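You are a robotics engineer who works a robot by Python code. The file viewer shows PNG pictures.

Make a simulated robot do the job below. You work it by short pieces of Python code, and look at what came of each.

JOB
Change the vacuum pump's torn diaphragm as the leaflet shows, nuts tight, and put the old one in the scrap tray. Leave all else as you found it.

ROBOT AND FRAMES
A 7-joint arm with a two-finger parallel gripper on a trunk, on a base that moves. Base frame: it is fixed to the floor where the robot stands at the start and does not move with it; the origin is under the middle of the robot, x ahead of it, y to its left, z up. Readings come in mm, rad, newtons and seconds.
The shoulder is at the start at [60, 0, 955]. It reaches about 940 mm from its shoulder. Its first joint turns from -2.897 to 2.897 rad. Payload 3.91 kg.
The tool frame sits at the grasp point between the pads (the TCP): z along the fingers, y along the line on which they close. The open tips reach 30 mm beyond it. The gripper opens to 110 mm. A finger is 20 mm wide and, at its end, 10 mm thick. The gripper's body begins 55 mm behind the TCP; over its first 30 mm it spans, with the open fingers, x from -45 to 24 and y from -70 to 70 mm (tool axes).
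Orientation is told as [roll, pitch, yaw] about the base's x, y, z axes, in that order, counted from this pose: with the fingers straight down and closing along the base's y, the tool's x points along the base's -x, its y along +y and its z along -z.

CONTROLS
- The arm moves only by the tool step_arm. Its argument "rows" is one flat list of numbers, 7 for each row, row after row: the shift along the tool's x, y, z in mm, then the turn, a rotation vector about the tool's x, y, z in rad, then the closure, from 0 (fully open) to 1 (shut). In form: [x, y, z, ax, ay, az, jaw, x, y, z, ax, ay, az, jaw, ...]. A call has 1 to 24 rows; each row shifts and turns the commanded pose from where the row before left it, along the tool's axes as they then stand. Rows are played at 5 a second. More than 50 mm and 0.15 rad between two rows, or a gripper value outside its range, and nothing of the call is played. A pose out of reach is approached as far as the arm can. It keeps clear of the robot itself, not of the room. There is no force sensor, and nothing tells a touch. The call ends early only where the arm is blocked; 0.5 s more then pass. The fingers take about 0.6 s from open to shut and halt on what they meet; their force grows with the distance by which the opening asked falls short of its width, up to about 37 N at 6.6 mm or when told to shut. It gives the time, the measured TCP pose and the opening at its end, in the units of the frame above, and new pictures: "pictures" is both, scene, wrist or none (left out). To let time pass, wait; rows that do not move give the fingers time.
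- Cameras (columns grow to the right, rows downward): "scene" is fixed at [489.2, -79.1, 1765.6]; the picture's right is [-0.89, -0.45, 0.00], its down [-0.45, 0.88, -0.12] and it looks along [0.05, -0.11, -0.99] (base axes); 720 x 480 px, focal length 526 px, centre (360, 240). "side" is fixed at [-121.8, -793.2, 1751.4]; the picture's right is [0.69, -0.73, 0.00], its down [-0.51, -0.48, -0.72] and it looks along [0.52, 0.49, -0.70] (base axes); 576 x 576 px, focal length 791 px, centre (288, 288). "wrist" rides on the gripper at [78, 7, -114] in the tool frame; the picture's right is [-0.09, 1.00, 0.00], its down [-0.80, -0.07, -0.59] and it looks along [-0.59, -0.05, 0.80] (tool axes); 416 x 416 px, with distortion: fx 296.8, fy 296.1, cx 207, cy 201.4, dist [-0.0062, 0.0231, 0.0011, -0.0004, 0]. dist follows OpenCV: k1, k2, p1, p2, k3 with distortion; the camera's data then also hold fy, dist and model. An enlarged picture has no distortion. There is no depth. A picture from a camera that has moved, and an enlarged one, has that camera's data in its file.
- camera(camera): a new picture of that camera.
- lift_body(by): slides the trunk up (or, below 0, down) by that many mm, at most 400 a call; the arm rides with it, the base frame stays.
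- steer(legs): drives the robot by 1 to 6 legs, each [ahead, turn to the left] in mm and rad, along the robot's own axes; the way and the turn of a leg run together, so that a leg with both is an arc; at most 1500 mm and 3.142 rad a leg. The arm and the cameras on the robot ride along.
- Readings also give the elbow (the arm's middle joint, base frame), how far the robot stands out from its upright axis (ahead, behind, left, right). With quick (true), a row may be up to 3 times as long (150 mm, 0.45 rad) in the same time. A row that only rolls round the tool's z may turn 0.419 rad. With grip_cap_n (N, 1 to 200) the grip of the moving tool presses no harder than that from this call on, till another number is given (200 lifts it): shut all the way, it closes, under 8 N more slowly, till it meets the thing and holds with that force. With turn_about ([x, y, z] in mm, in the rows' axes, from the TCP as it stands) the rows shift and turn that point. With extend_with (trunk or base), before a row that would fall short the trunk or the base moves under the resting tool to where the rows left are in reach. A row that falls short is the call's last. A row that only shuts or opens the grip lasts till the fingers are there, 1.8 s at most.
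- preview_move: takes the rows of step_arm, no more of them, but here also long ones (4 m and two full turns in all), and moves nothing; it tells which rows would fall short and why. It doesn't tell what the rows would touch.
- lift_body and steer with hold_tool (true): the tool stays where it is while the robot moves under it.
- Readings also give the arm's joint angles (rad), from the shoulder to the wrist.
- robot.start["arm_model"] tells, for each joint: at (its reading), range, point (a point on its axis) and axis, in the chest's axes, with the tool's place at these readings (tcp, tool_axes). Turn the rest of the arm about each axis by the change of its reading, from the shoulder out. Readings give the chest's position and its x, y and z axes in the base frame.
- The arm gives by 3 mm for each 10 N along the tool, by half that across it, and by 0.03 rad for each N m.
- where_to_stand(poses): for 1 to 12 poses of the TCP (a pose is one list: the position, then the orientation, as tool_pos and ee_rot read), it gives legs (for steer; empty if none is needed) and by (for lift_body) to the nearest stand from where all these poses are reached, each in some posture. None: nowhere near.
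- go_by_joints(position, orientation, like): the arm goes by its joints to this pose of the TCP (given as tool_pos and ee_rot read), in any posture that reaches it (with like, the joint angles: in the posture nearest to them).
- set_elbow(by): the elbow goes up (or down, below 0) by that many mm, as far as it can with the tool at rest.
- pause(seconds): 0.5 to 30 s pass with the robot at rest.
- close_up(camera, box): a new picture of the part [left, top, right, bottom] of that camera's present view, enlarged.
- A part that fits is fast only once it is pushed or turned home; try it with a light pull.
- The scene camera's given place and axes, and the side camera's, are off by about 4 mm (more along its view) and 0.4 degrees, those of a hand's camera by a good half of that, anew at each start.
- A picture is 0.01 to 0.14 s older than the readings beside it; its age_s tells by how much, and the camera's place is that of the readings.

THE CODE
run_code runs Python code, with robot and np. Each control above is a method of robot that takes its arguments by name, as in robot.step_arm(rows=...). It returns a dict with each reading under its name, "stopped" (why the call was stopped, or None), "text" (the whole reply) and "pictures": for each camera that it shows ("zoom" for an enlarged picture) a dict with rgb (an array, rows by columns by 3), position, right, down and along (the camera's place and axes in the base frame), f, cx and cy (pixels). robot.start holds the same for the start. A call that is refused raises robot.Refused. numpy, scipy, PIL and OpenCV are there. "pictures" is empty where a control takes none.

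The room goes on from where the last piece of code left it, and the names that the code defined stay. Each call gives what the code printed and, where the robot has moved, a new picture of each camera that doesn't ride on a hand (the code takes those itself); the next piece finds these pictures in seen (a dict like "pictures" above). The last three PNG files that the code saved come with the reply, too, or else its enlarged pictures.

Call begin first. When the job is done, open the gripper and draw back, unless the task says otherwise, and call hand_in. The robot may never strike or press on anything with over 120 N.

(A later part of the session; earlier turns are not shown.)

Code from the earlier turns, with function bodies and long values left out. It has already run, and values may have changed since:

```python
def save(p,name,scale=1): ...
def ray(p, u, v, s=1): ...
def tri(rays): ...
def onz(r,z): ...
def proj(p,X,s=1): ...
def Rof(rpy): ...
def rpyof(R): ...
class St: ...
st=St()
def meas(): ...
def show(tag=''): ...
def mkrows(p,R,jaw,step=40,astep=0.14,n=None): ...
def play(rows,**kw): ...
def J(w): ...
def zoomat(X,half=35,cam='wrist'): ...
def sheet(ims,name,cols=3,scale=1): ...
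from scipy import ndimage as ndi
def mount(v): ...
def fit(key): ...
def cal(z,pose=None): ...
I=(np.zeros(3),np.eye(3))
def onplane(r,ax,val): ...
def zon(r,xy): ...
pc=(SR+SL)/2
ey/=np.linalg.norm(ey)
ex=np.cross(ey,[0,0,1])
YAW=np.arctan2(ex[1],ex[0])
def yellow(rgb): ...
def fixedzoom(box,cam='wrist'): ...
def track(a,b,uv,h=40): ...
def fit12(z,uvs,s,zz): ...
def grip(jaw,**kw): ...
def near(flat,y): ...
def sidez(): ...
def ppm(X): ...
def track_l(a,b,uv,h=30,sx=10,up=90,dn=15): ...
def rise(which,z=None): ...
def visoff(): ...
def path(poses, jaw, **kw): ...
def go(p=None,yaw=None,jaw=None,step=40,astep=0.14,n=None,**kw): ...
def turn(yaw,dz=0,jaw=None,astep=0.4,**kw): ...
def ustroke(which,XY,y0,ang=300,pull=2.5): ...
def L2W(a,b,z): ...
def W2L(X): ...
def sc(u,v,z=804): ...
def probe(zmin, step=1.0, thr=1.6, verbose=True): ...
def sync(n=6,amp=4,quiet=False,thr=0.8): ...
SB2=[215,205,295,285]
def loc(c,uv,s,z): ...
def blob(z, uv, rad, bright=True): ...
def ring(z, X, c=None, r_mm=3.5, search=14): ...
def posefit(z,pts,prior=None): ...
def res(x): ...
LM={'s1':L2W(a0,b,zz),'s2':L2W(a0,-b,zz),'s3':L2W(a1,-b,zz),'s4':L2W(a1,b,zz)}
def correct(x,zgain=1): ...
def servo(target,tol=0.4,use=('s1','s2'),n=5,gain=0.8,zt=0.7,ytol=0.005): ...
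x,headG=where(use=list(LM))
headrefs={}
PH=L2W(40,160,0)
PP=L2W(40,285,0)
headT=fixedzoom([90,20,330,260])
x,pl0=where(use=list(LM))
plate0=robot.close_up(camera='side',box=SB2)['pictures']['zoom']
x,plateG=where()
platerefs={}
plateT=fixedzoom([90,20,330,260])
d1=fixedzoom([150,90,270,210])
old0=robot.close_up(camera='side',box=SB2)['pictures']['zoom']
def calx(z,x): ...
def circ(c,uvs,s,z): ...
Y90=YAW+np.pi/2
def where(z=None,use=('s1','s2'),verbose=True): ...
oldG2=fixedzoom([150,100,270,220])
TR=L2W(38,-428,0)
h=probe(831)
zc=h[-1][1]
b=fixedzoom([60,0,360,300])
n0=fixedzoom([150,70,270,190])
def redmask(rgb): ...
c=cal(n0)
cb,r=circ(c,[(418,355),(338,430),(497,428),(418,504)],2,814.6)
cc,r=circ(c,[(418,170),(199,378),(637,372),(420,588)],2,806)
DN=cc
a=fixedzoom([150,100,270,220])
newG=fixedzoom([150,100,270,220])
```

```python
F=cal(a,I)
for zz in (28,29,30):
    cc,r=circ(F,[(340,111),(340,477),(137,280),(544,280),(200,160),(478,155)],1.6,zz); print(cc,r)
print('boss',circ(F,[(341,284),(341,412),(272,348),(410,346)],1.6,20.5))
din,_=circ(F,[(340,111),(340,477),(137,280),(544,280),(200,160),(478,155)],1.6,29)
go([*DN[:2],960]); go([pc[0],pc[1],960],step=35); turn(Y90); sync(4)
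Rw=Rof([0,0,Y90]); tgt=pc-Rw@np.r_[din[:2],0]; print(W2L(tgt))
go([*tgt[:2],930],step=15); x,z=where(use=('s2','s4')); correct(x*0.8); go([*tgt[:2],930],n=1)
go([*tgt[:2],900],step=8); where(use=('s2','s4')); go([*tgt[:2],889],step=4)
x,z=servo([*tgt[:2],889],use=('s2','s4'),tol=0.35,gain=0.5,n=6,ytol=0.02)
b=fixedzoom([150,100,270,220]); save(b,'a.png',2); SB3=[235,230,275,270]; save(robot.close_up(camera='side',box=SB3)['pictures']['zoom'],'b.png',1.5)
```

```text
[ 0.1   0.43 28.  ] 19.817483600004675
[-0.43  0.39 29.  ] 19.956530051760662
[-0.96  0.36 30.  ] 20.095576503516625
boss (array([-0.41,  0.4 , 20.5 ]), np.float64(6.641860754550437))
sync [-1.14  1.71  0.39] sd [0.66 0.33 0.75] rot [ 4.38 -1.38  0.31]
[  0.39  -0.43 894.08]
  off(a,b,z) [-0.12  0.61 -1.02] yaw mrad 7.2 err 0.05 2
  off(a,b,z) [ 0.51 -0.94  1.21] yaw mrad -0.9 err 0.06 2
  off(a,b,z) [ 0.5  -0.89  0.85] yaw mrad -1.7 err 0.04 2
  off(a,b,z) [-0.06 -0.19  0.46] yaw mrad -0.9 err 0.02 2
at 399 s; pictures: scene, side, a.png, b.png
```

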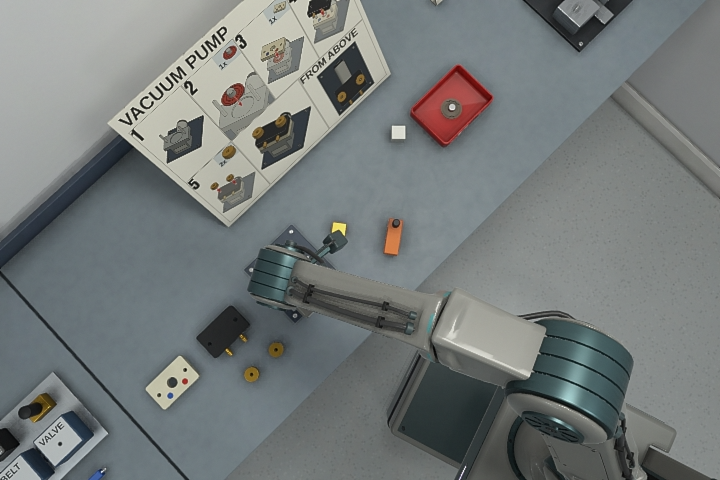

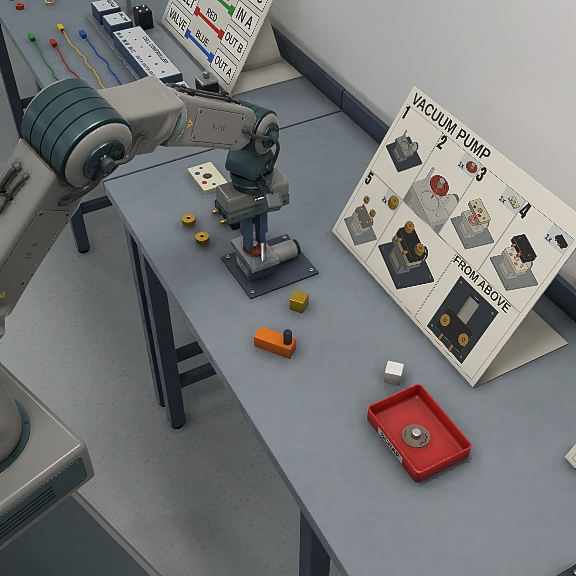

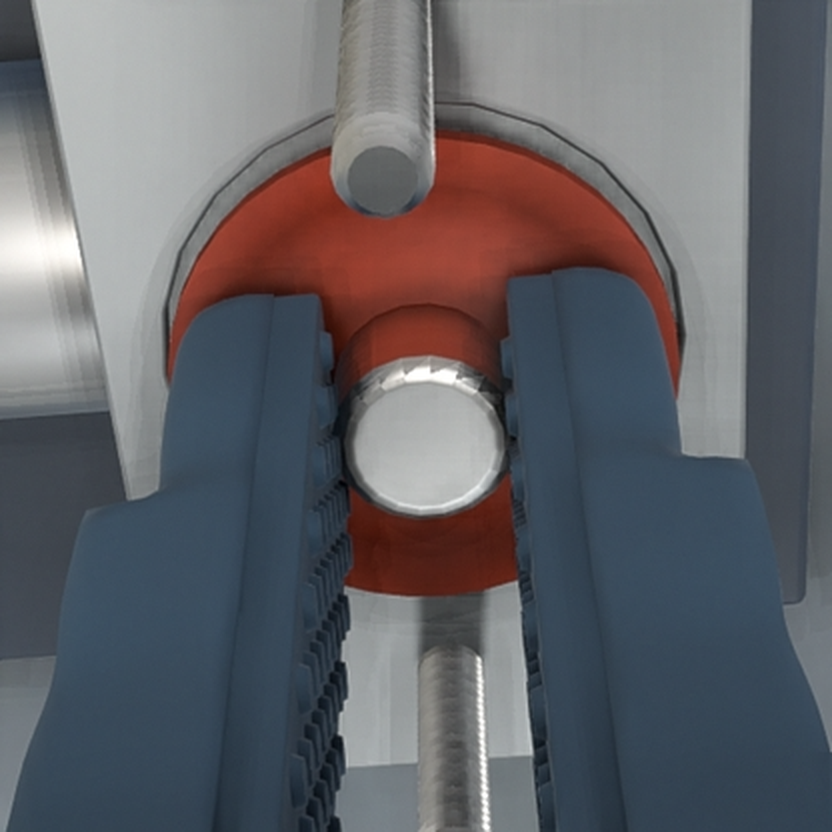

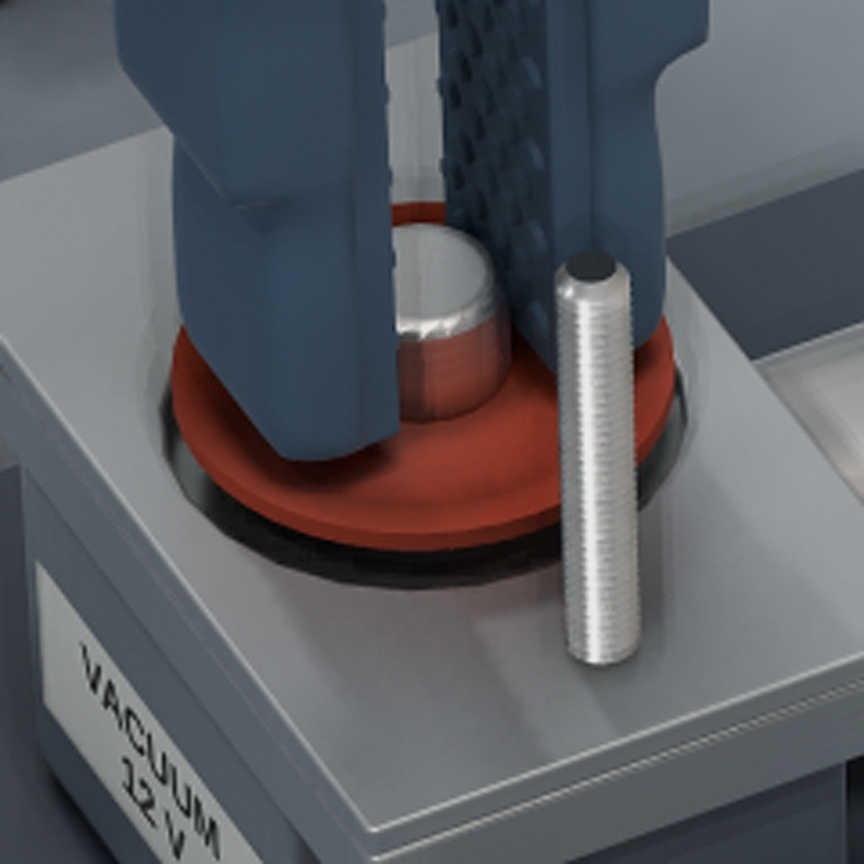

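```python
ims=[];ws=[]
for z in [886,884,882.5]:
    go([*tgt[:2],z],n=2); st.r=robot.pause(seconds=0.5); where(use=('s2','s4')); ims.append(robot.close_up(camera='side',box=SB3)['pictures']['zoom']); ws.append(fixedzoom([150,100,270,220]))
sheet(ws,'a.png',3,1.1); sheet(ims,'b.png',3,0.8); save(ims[-1],'c.png',1.5)
```

```text
off(a,b,z) [ 0.19 -0.07 -0.31] yaw mrad -1.4 err 0.02 2
  off(a,b,z) [ 0.19 -0.06  0.63] yaw mrad -0.9 err 0.03 2
  off(a,b,z) [ 0.33 -0.15  1.66] yaw mrad -0.9 err 0.08 2
at 402 s; pictures: scene, side, a.png, b.png, c.png
```

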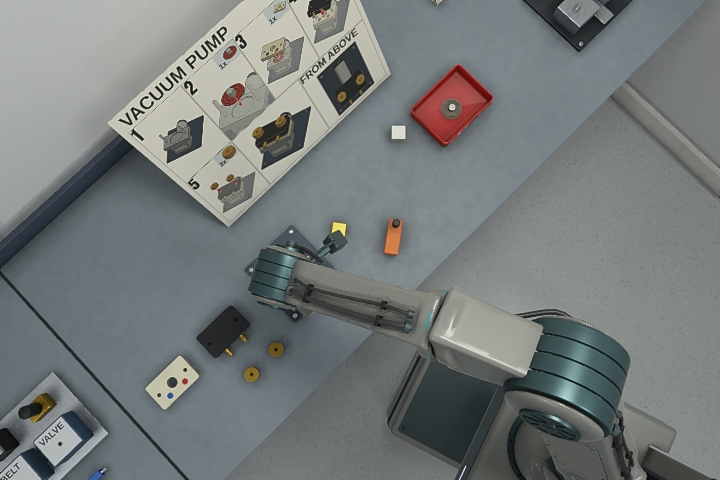

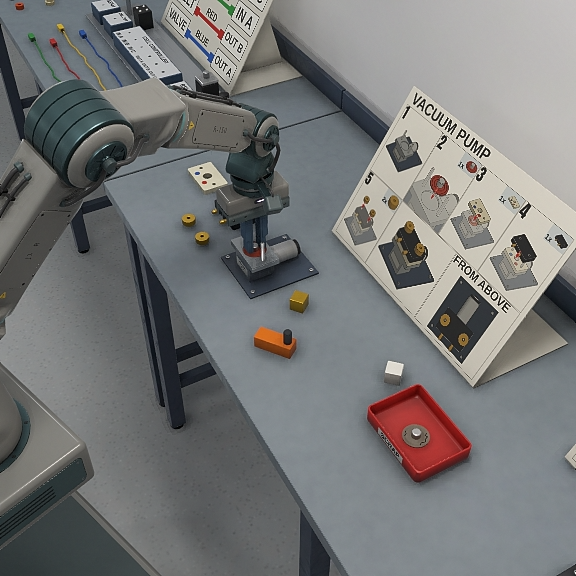

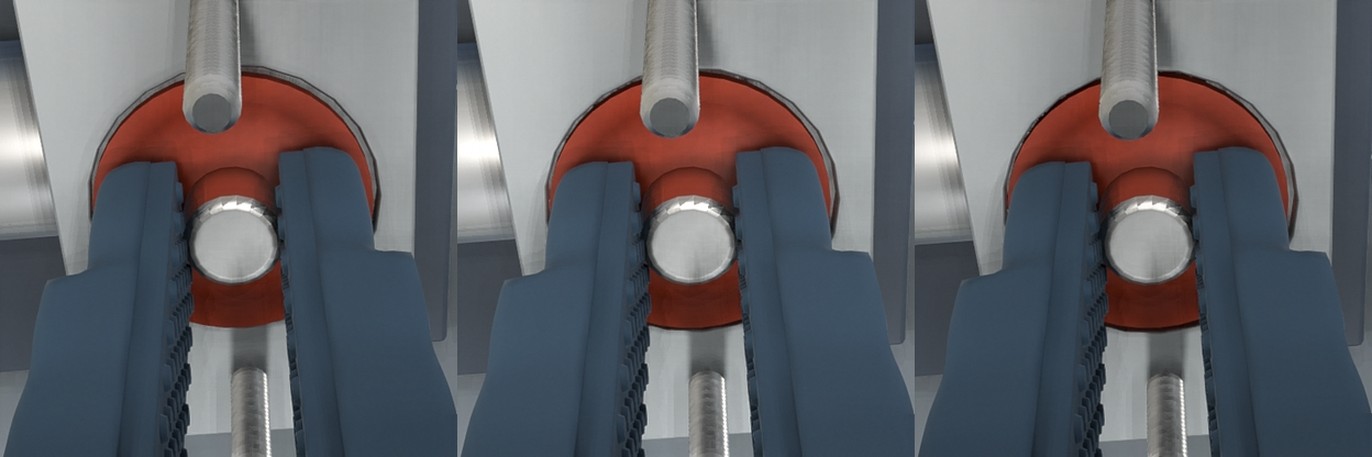

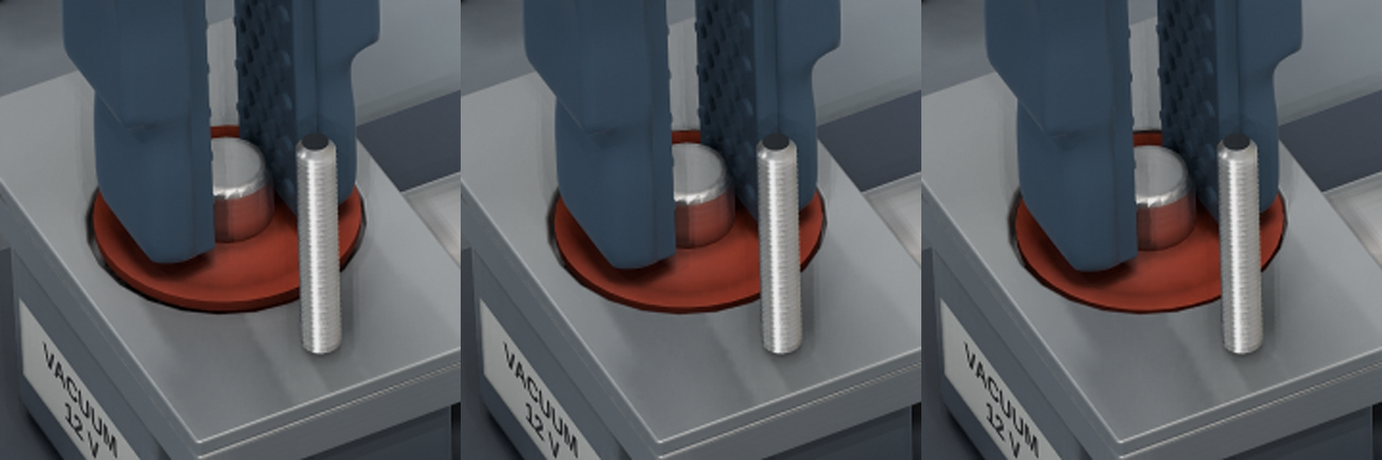

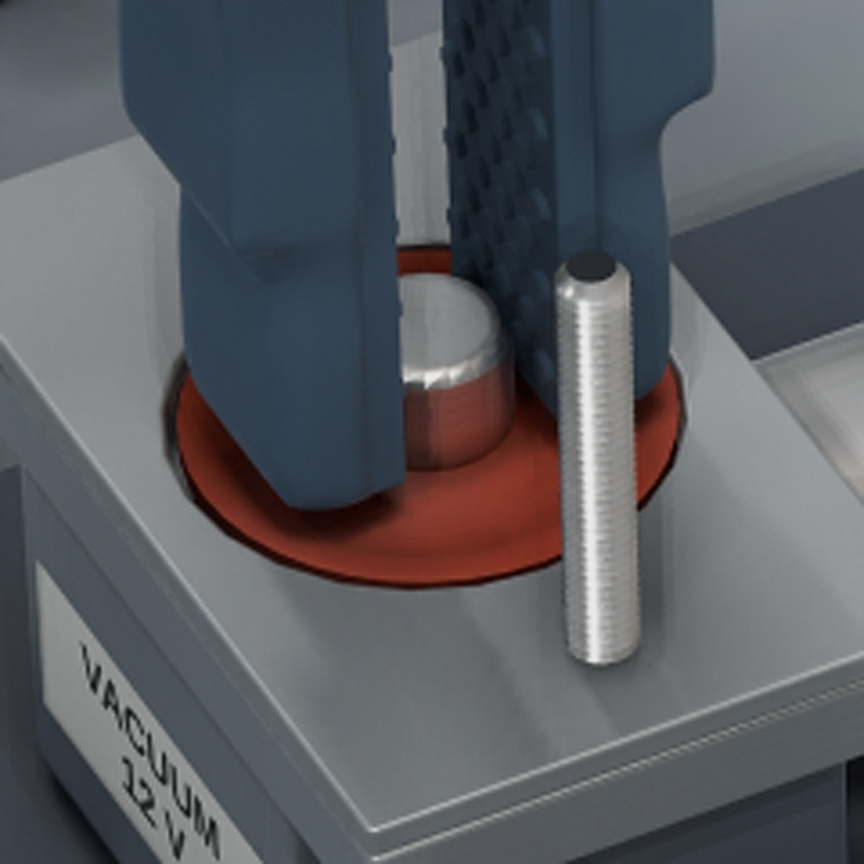

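```python
go([*tgt[:2],883.5],n=1); grip(J(28)); go([*tgt[:2],935],step=12); turn(YAW); grip(0,grip_cap_n=200); go([pc[0],pc[1],925],step=10)
BOX=[90,20,330,260]
x,_=where(use=list(LM)); n1=fixedzoom([150,90,270,210]); new0=robot.close_up(camera='side',box=SB2)['pictures']['zoom']
sheet([d1,n1],'a.png',2,1.6); sheet([old0['rgb'][230:420,170:400],new0['rgb'][230:420,170:400]],'b.png',2,3)
print(track(old0,new0,(284,292),28))
```

```text
off(a,b,z) [-1.    0.55  0.4 ] yaw mrad -1.0 err 0.42 4
[283.62 293.9 ]
at 408 s; pictures: scene, side, a.png, b.png
```

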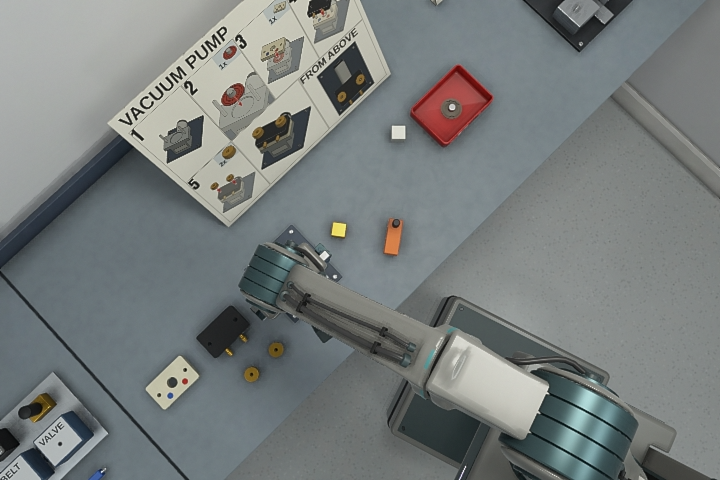

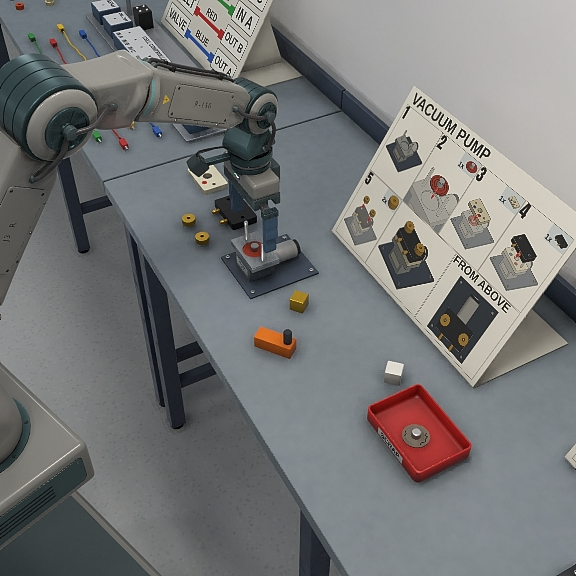

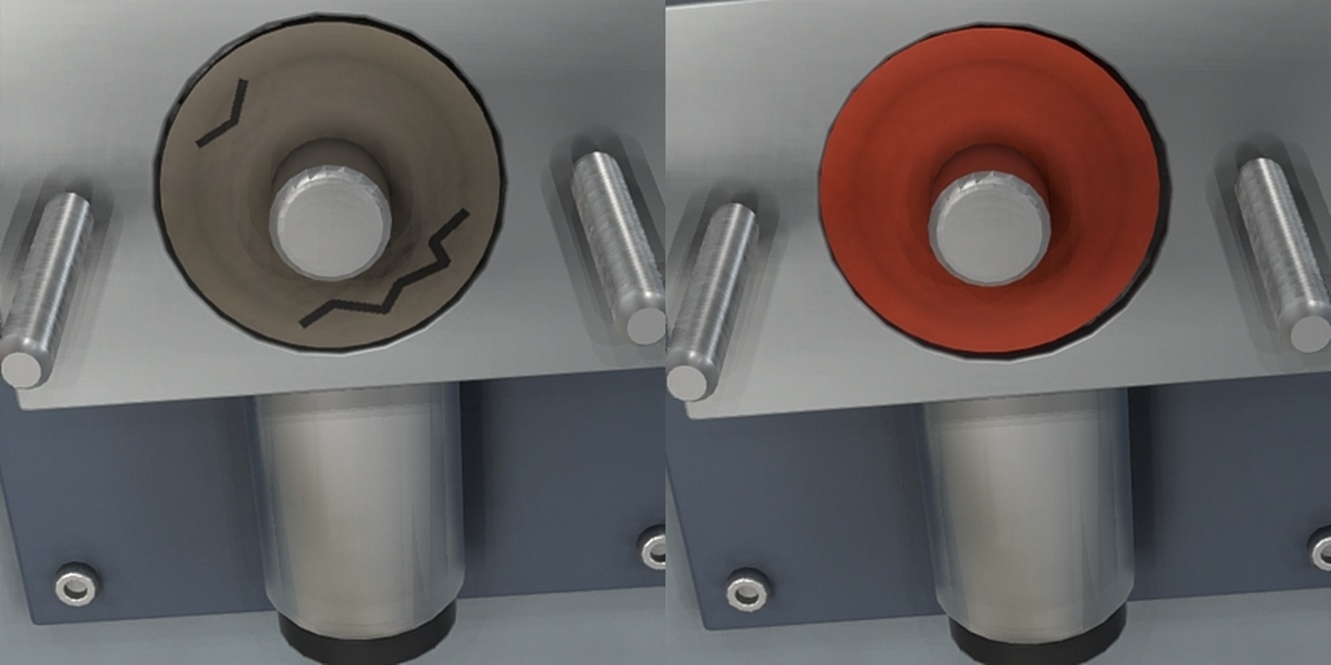

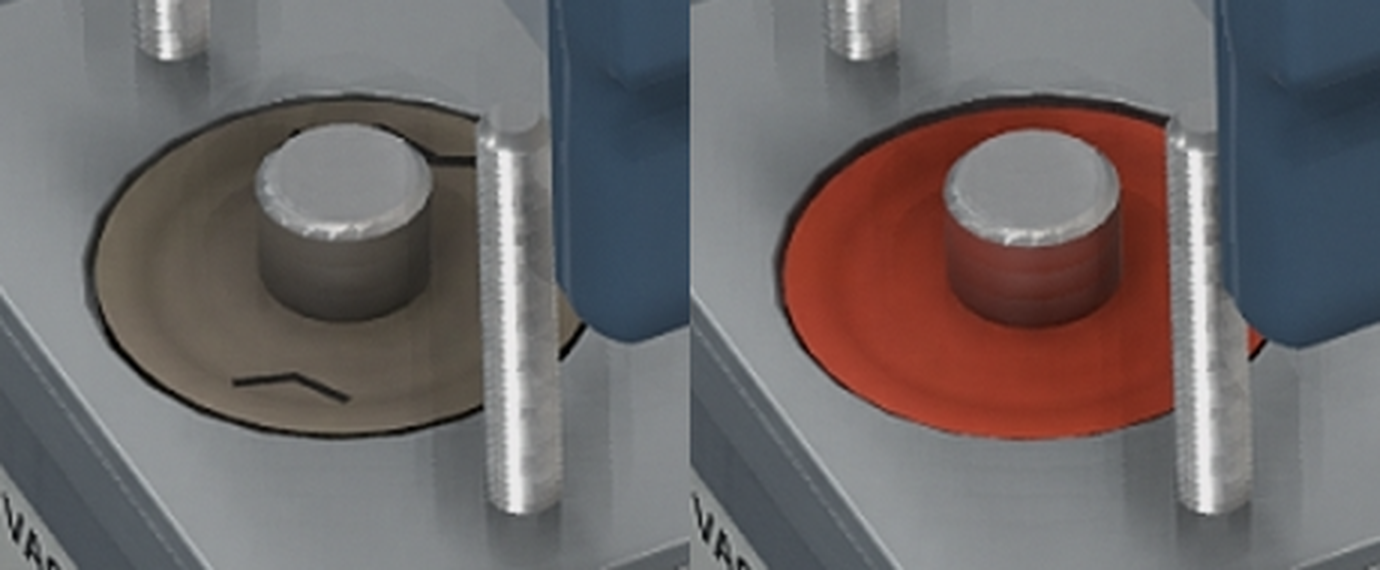

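```python
def dots(z):
    f=z['rgb'].astype(float); out=[]
    for m in [(f[...,0]>2.2*f[...,1])&(f[...,0]>60),(f[...,2]>2.2*f[...,0])&(f[...,2]>1.5*f[...,1])&(f[...,2]>70)]:
        l,n=ndi.label(ndi.binary_opening(m,iterations=1)); 
        cand=[(k,(l==k).sum()) for k in range(1,n+1)]
        cand=[(k,a) for k,a in cand if a>150]
        cs=[np.array(ndi.center_of_mass(l==k)[::-1]) for k,a in cand]
        k=int(np.argmax([a for k,a in cand])); out.append(cs[k])
    return out
def dotpose(z,dist=None,zz=None):
    F=cal(z,I); r=[ray(F,*uv) for uv in dots(z)]
    if zz is None:
        zs=np.linspace(10,80,1401); d=[np.linalg.norm(onz(r[0],q)-onz(r[1],q)) for q in zs]; zz=np.interp(dist,d,zs)
    A,B=onz(r[0],zz),onz(r[1],zz); return (A+B)/2,np.arctan2((B-A)[0],(B-A)[1])*1000,np.linalg.norm(A-B)
refP=dotpose(plateG,zz=19.4); print(refP); DD=refP[2]
for k in platerefs: print(k,dotpose(platerefs[k][1],DD))
print('table',dotpose(plateT,DD))
go([pc[0],pc[1],950]); grip(J(100)); go([*PP[:2],950]); go([*PP[:2],862]); 
z=fixedzoom(BOX); m,ang,_=dotpose(z,DD); print(m,ang)
d=st.R@np.r_[(m-refP[0])[:2],0]; zt=st.p[2]-(m[2]-refP[0][2]); print(d,zt); save(z,'a.png',2)
```

```text
(array([15.73,  0.24, 19.4 ]), np.float64(-4.611433488665092), np.float64(35.071509863169446))
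890 (array([15.72,  0.24, 19.43]), np.float64(-4.643425639974087), np.float64(35.071509863169446))
900 (array([15.73,  0.24, 19.4 ]), np.float64(-4.9056348289748355), np.float64(35.071509863169446))
915 (array([15.74,  0.24, 19.38]), np.float64(-4.488248618967819), np.float64(35.07150986316944))
928 (array([15.72,  0.24, 19.43]), np.float64(-4.683703242636172), np.float64(35.07150986316945))
935 (array([15.73,  0.24, 19.41]), np.float64(-4.652801524203268), np.float64(35.071509863169446))
table (array([15.48,  0.18, 17.95]), np.float64(-4.387102728001903), np.float64(35.07150986316946))
[14.55  0.35 47.52] 5.525727872851146
[ 1.15 -0.26 -0.  ] 833.9243436805608
at 413 s; pictures: scene, side, a.png
```

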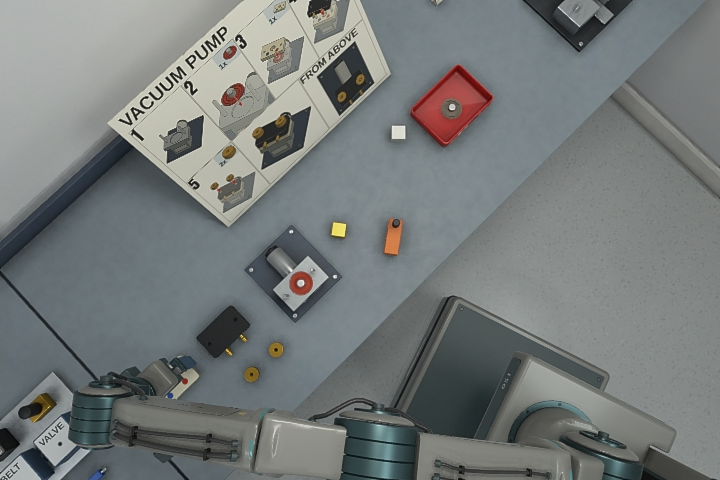

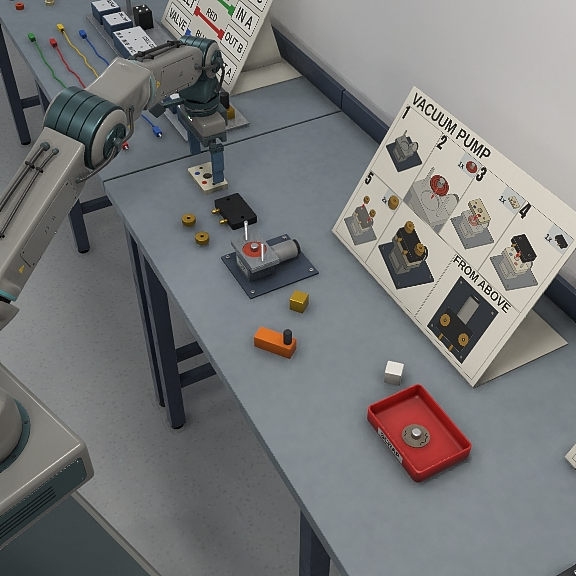

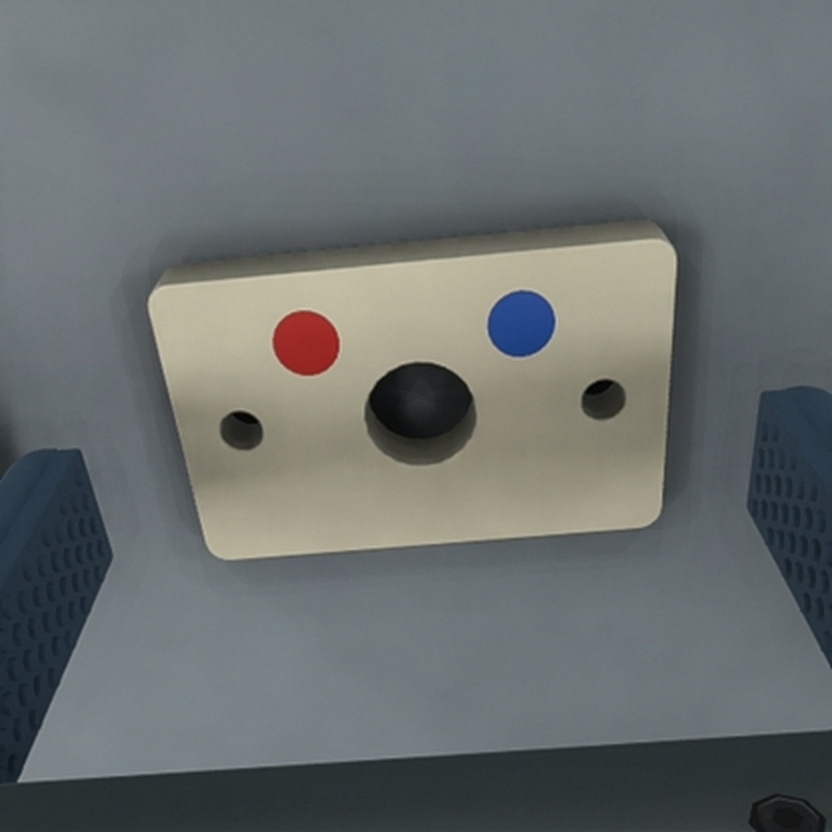

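```python
P=st.p+d; go([*P[:2],842],step=10); go([*P[:2],zt],step=4); z=fixedzoom(BOX); print(dotpose(z,DD))
grip(1); show(); go(st.p+[0,0,10],step=4); go([*P[:2],955],step=30); z=fixedzoom(BOX); cur=dotpose(z,DD); print('in hand',cur)
F=cal(platerefs[935][1],I); hR=onz(ray(F,835.5-665.6,403.5,1.6),19.4); hL=onz(ray(F,1169.5-665.6,379.5,1.6),19.4); print('ref holes',hR,hL,(hR+hL)/2,np.linalg.norm(hR-hL))
hc=(hR+hL)/2+(cur[0]-refP[0]); hang=np.arctan2((hL-hR)[0],(hL-hR)[1])+(cur[1]-refP[1])/1000; print(hc,hang)
tgt=pc-Rof([0,0,YAW])@np.r_[hc[:2],0]; print(W2L(tgt))
go([*tgt[:2],955],step=30); go([*tgt[:2],935],step=10); 
x,z=servo([*tgt[:2],929],tol=0.35,gain=0.6,n=1,ytol=0.02) if False else where()
save(z,'a.png',2)
```

```text
(array([16.66, -0.45, 20.58]), np.float64(6.078315188454941), np.float64(35.071509863169446))
 t 417.0 pos [715.8 203.6 834.7] rot [-0.004, -0.004, -0.321] w 83.1 cmd [718.4  203.09 833.94] q [-0.2   1.04  0.24  0.88 -0.22  1.24  0.72] stop None
in hand (array([16.11,  0.07, 19.84]), np.float64(5.076330183508682), np.float64(35.071509863169446))
ref holes [  1.48 -30.76  19.4 ] [ 1.23 31.16 19.4 ] [ 1.35  0.2  19.4 ] 61.91399231897552
[ 1.73  0.03 19.84] 0.0056608556878389865
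[  1.73  -0.03 894.08]
  off(a,b,z) [-0.3  -0.77 -0.2 ] yaw mrad -3.2 err 0.01 2
at 423 s; pictures: scene, side, a.png
```

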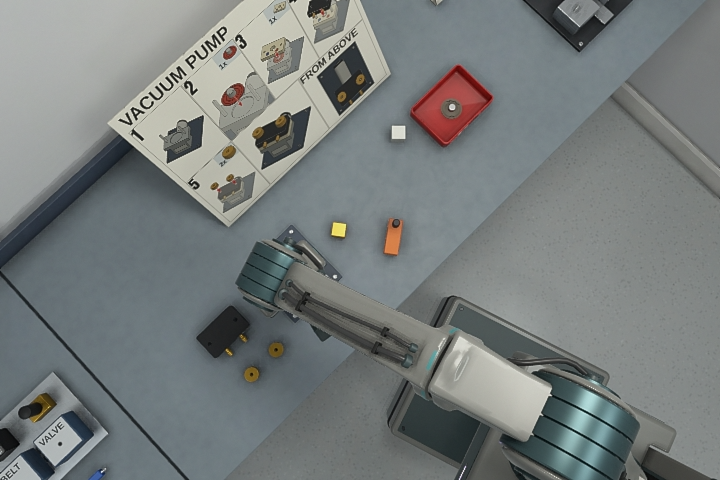

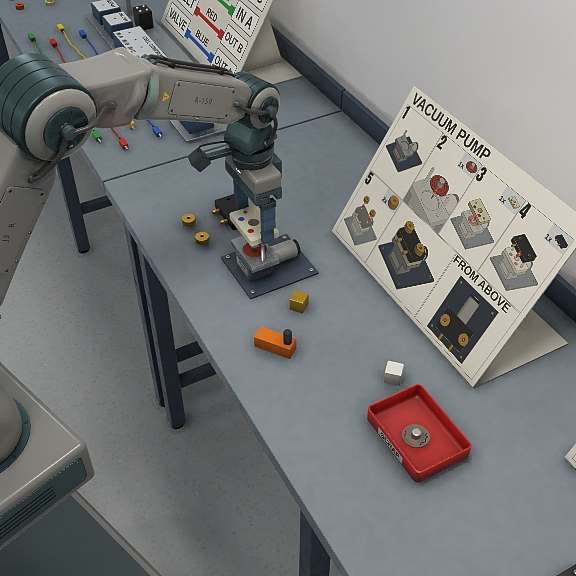

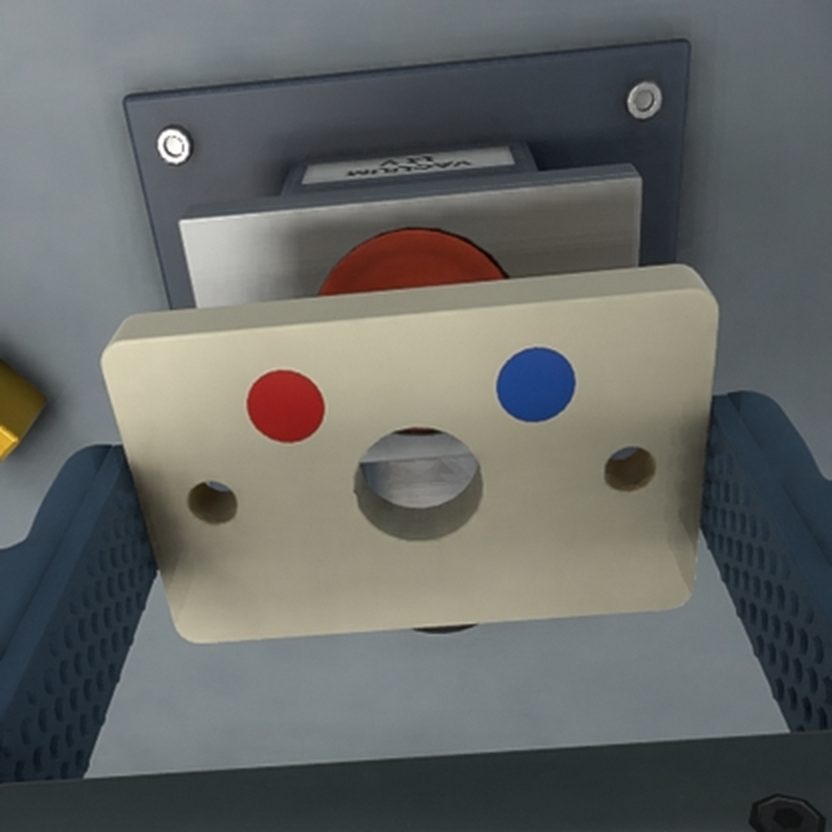

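```python
tgt=L2W(1.4,-0.1,0)
go([*tgt[:2],928.5],step=4)
x,z=servo([*tgt[:2],928.5],tol=0.45,gain=0.5,n=7,ytol=0.02,zt=1.2)
def descend(tgt,zs,lim=2.2):
    for zz in zs:
        go([*tgt[:2],zz],step=2); st.r=robot.pause(seconds=0.5); print(zz,end=''); x,Z=where()
        if x[2]>lim: print('caught'); return False,Z
    return True,Z
ok,Z=descend(tgt,[925,922.5,920,916])
save(Z,'a.png',2); save(robot.close_up(camera='side',box=SB2)['pictures']['zoom'],'b.png',1.5)
```

```text
off(a,b,z) [-0.64 -0.92  0.95] yaw mrad -5.1 err 0.05 2
  off(a,b,z) [-1.12 -0.67  0.21] yaw mrad -6.0 err 0.01 2
  off(a,b,z) [-0.38  0.14 -0.18] yaw mrad 4.4 err 0.01 2
925  off(a,b,z) [-0.08  0.23  0.19] yaw mrad 2.5 err 0.01 2
922.5  off(a,b,z) [-0.16  0.46  1.25] yaw mrad 6.7 err 0.06 2
920  off(a,b,z) [-0.27 -0.26  0.46] yaw mrad 4.2 err 0.02 2
916  off(a,b,z) [-0.24 -0.06  0.43] yaw mrad 4.1 err 0.02 2
at 430 s; pictures: scene, side, a.png, b.png
```

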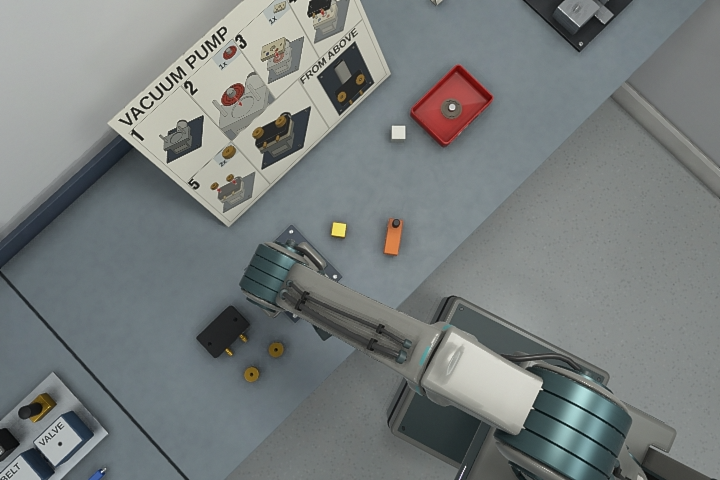

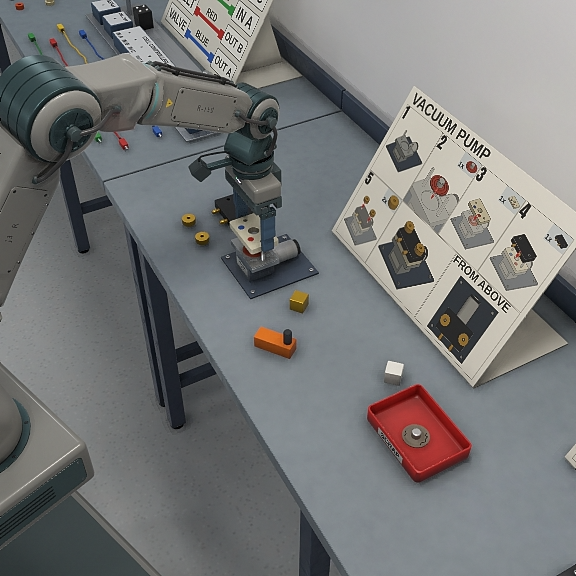

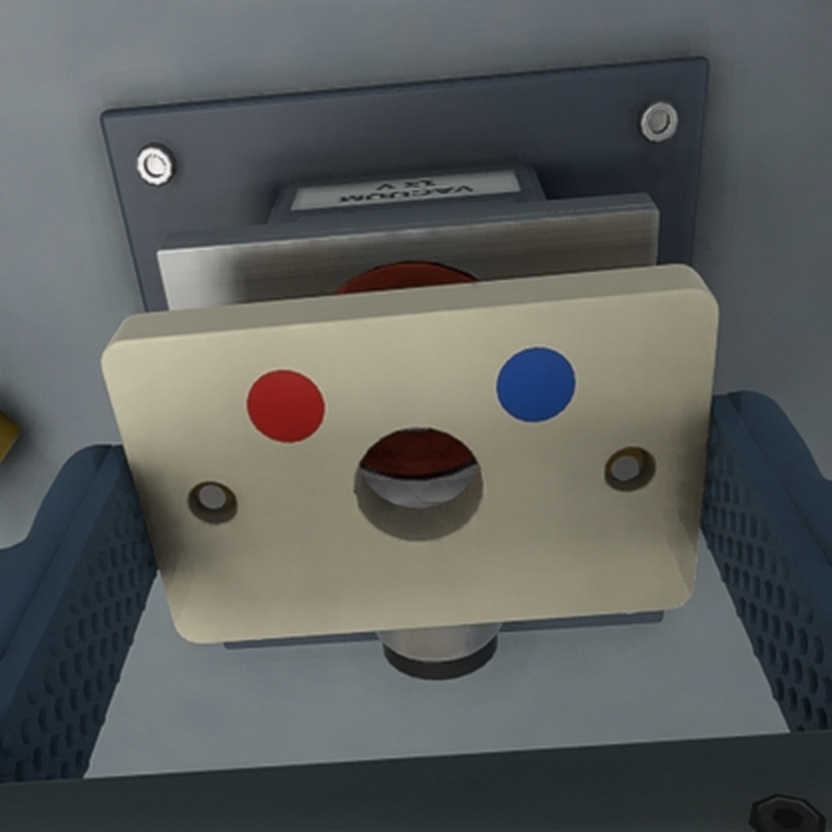

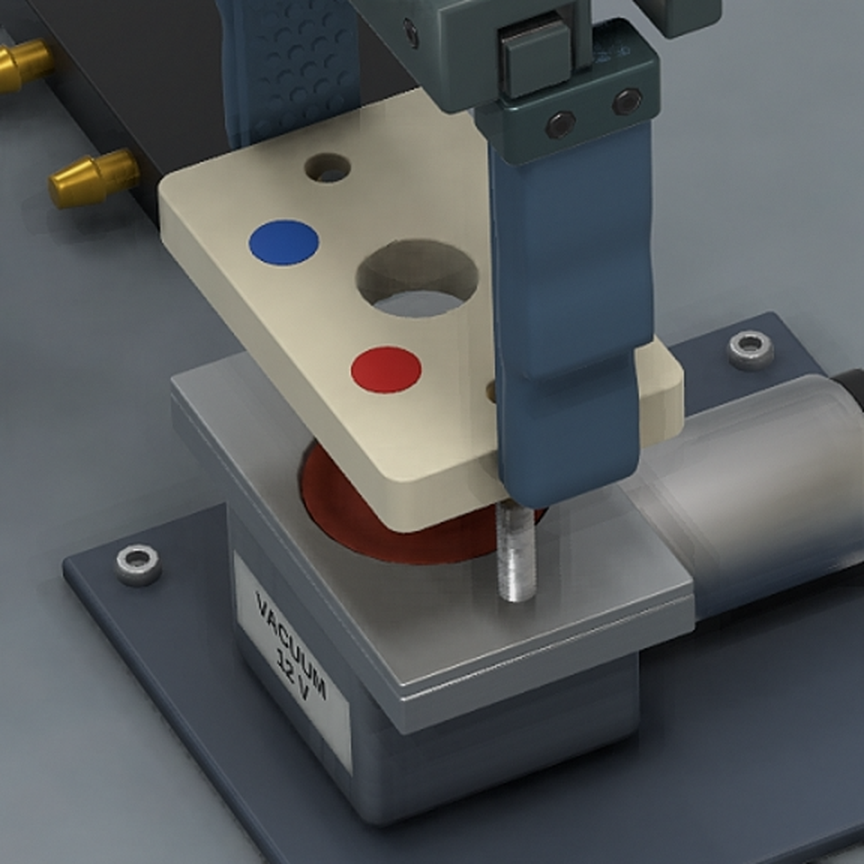

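```python
ok,Z=descend(tgt,[908,900,893,888,886,884.5],lim=2.5)
print(dotpose(Z,DD))
go([*tgt[:2],885.7],n=1); grip(J(100)); go([pc[0],pc[1],915],step=10); x,pl1=where(use=list(LM))
plate1=robot.close_up(camera='side',box=SB2)['pictures']['zoom']
print([track(plate0,plate1,uv,26)-uv for uv in [(197,259),(262,345),(268,420)]])
sheet([pl0,pl1],'a.png',2,1.6); sheet([plate0,plate1],'b.png',2,1.2)
```

```text
908  off(a,b,z) [ 0.14 -0.03  0.39] yaw mrad 3.9 err 0.02 2
900  off(a,b,z) [0.17 0.21 0.87] yaw mrad 3.3 err 0.04 2
893  off(a,b,z) [-0.15  0.35  0.19] yaw mrad 4.6 err 0.01 2
888  off(a,b,z) [ 0.28  0.22 -0.16] yaw mrad 2.2 err 0.01 2
886  off(a,b,z) [-0.26  0.27  0.21] yaw mrad 2.4 err 0.01 2
884.5  off(a,b,z) [-0.21  0.28  1.61] yaw mrad 1.6 err 0.08 2
(array([16.14,  0.07, 19.76]), np.float64(5.45471990366953), np.float64(35.07150986316944))
  off(a,b,z) [-0.47  1.04 -0.36] yaw mrad 7.1 err 0.62 4
[array([-3.69, -0.63]), array([-2.23, -1.22]), array([-1.1 , -1.19])]
at 440 s; pictures: scene, side, a.png, b.png
```

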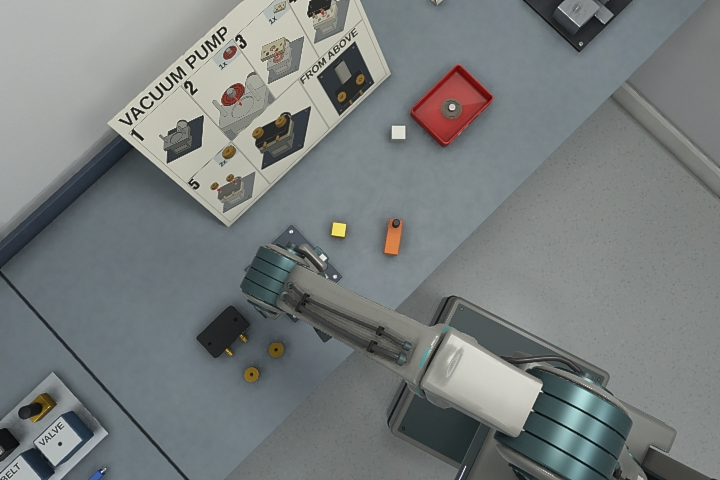

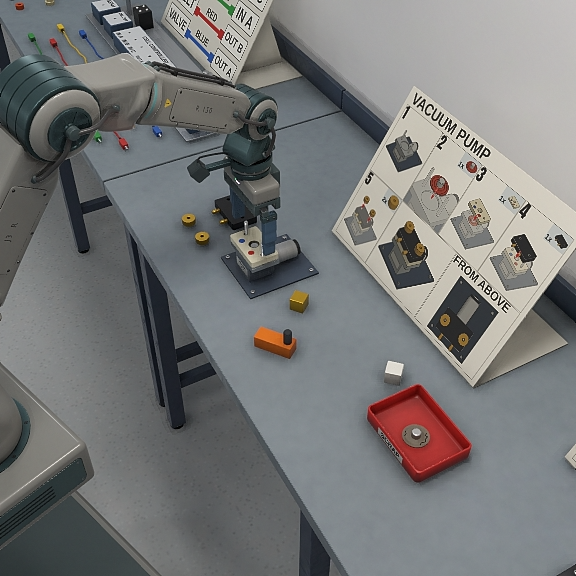

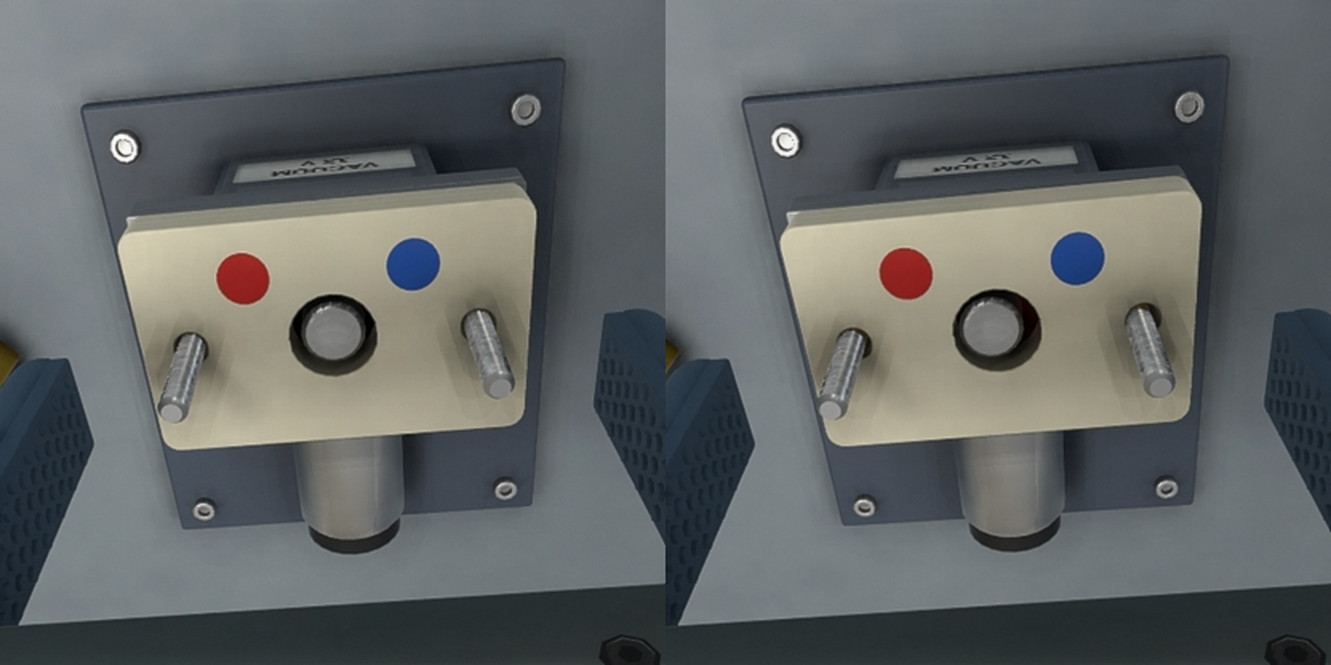

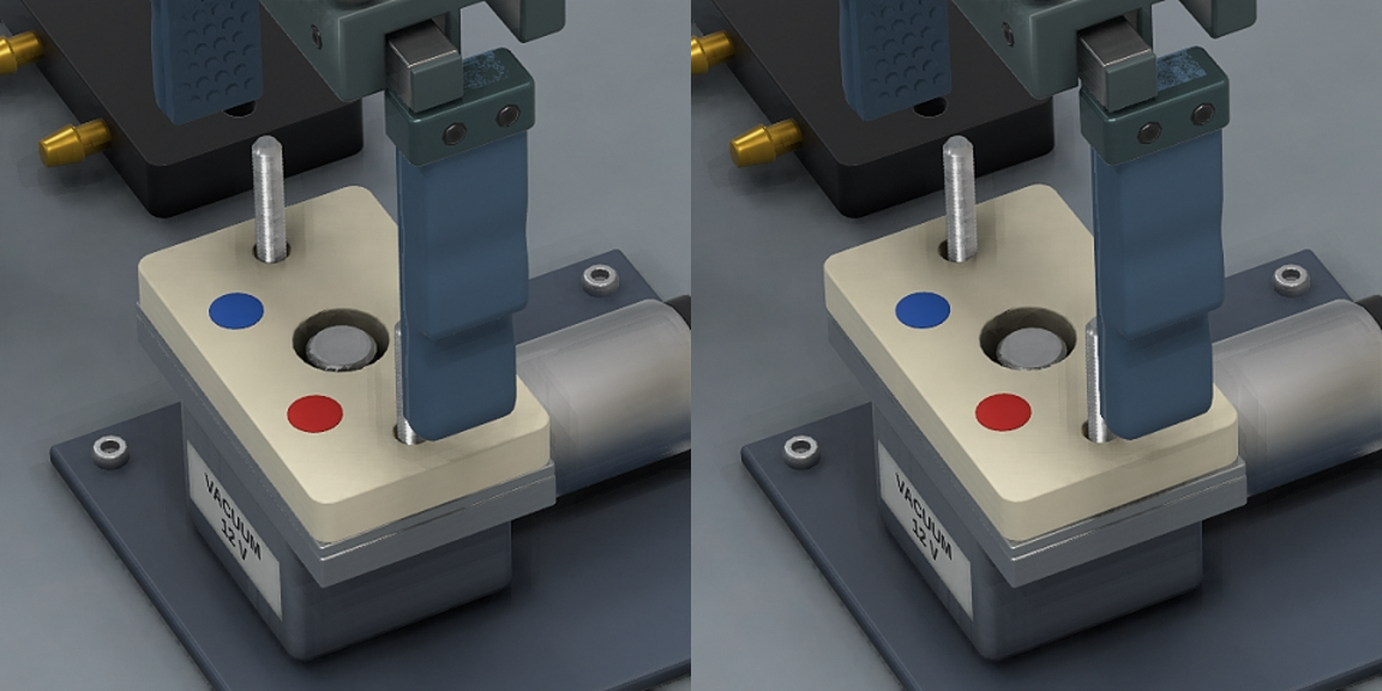

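```python
Href=headrefs[935][1]; F=cal(Href,I)
hR=onz(ray(F,210.5,518,2),17); hL=onz(ray(F,634,485,2),17); print('ref holes',hR,hL,(hR+hL)/2,np.linalg.norm(hR-hL))
bR=np.array([268,262])/2; bL=np.array([532,237])/2
BR=onz(ray(F,*bR),22); BL=onz(ray(F,*bL),22); BD=np.linalg.norm(BR-BL); print(BR,BL,BD)
def headpose(z):
    F=cal(z,I); r=[]
    for uv in (bR,bL):
        t,mx=track_l(Href,z,uv,h=26,sx=30,up=30,dn=30); r.append(ray(F,*t))
    zs=np.linspace(10,80,1401); d=[np.linalg.norm(onz(r[0],q)-onz(r[1],q)) for q in zs]; zz=np.interp(BD,d,zs)
    A,B=onz(r[0],zz),onz(r[1],zz); return (A+B)/2-(BR+BL)/2,(np.arctan2((B-A)[0],(B-A)[1])-np.arctan2((BL-BR)[0],(BL-BR)[1]))*1000,mx
print(headpose(headT),headpose(headG))
go([pc[0],pc[1],950]); go([*PH[:2],950]); go([*PH[:2],855]); go([*PH[:2],840],step=8); z=fixedzoom(BOX); m,ang,mx=headpose(z); print(m,ang,mx)
sheet([Href,z],'a.png',2,1.6)
```

```text
ref holes [  0.57 -30.86  17.  ] [ 0.79 31.35 17.  ] [ 0.68  0.24 17.  ] 62.20644578179304
[ 35.25 -16.84  22.  ] [35.44 17.68 22.  ] 34.52792214157069
(array([-0.07, -0.26, -0.07]), np.float64(-1.7058869891586563), 0.6921126246452332) (array([-2.  ,  0.12, -1.75]), np.float64(-144.898764270844), 0.602540910243988)
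[-0.85 -0.41  4.59] -9.71207480241532 0.6876292824745178
at 444 s; pictures: scene, side, a.png
```

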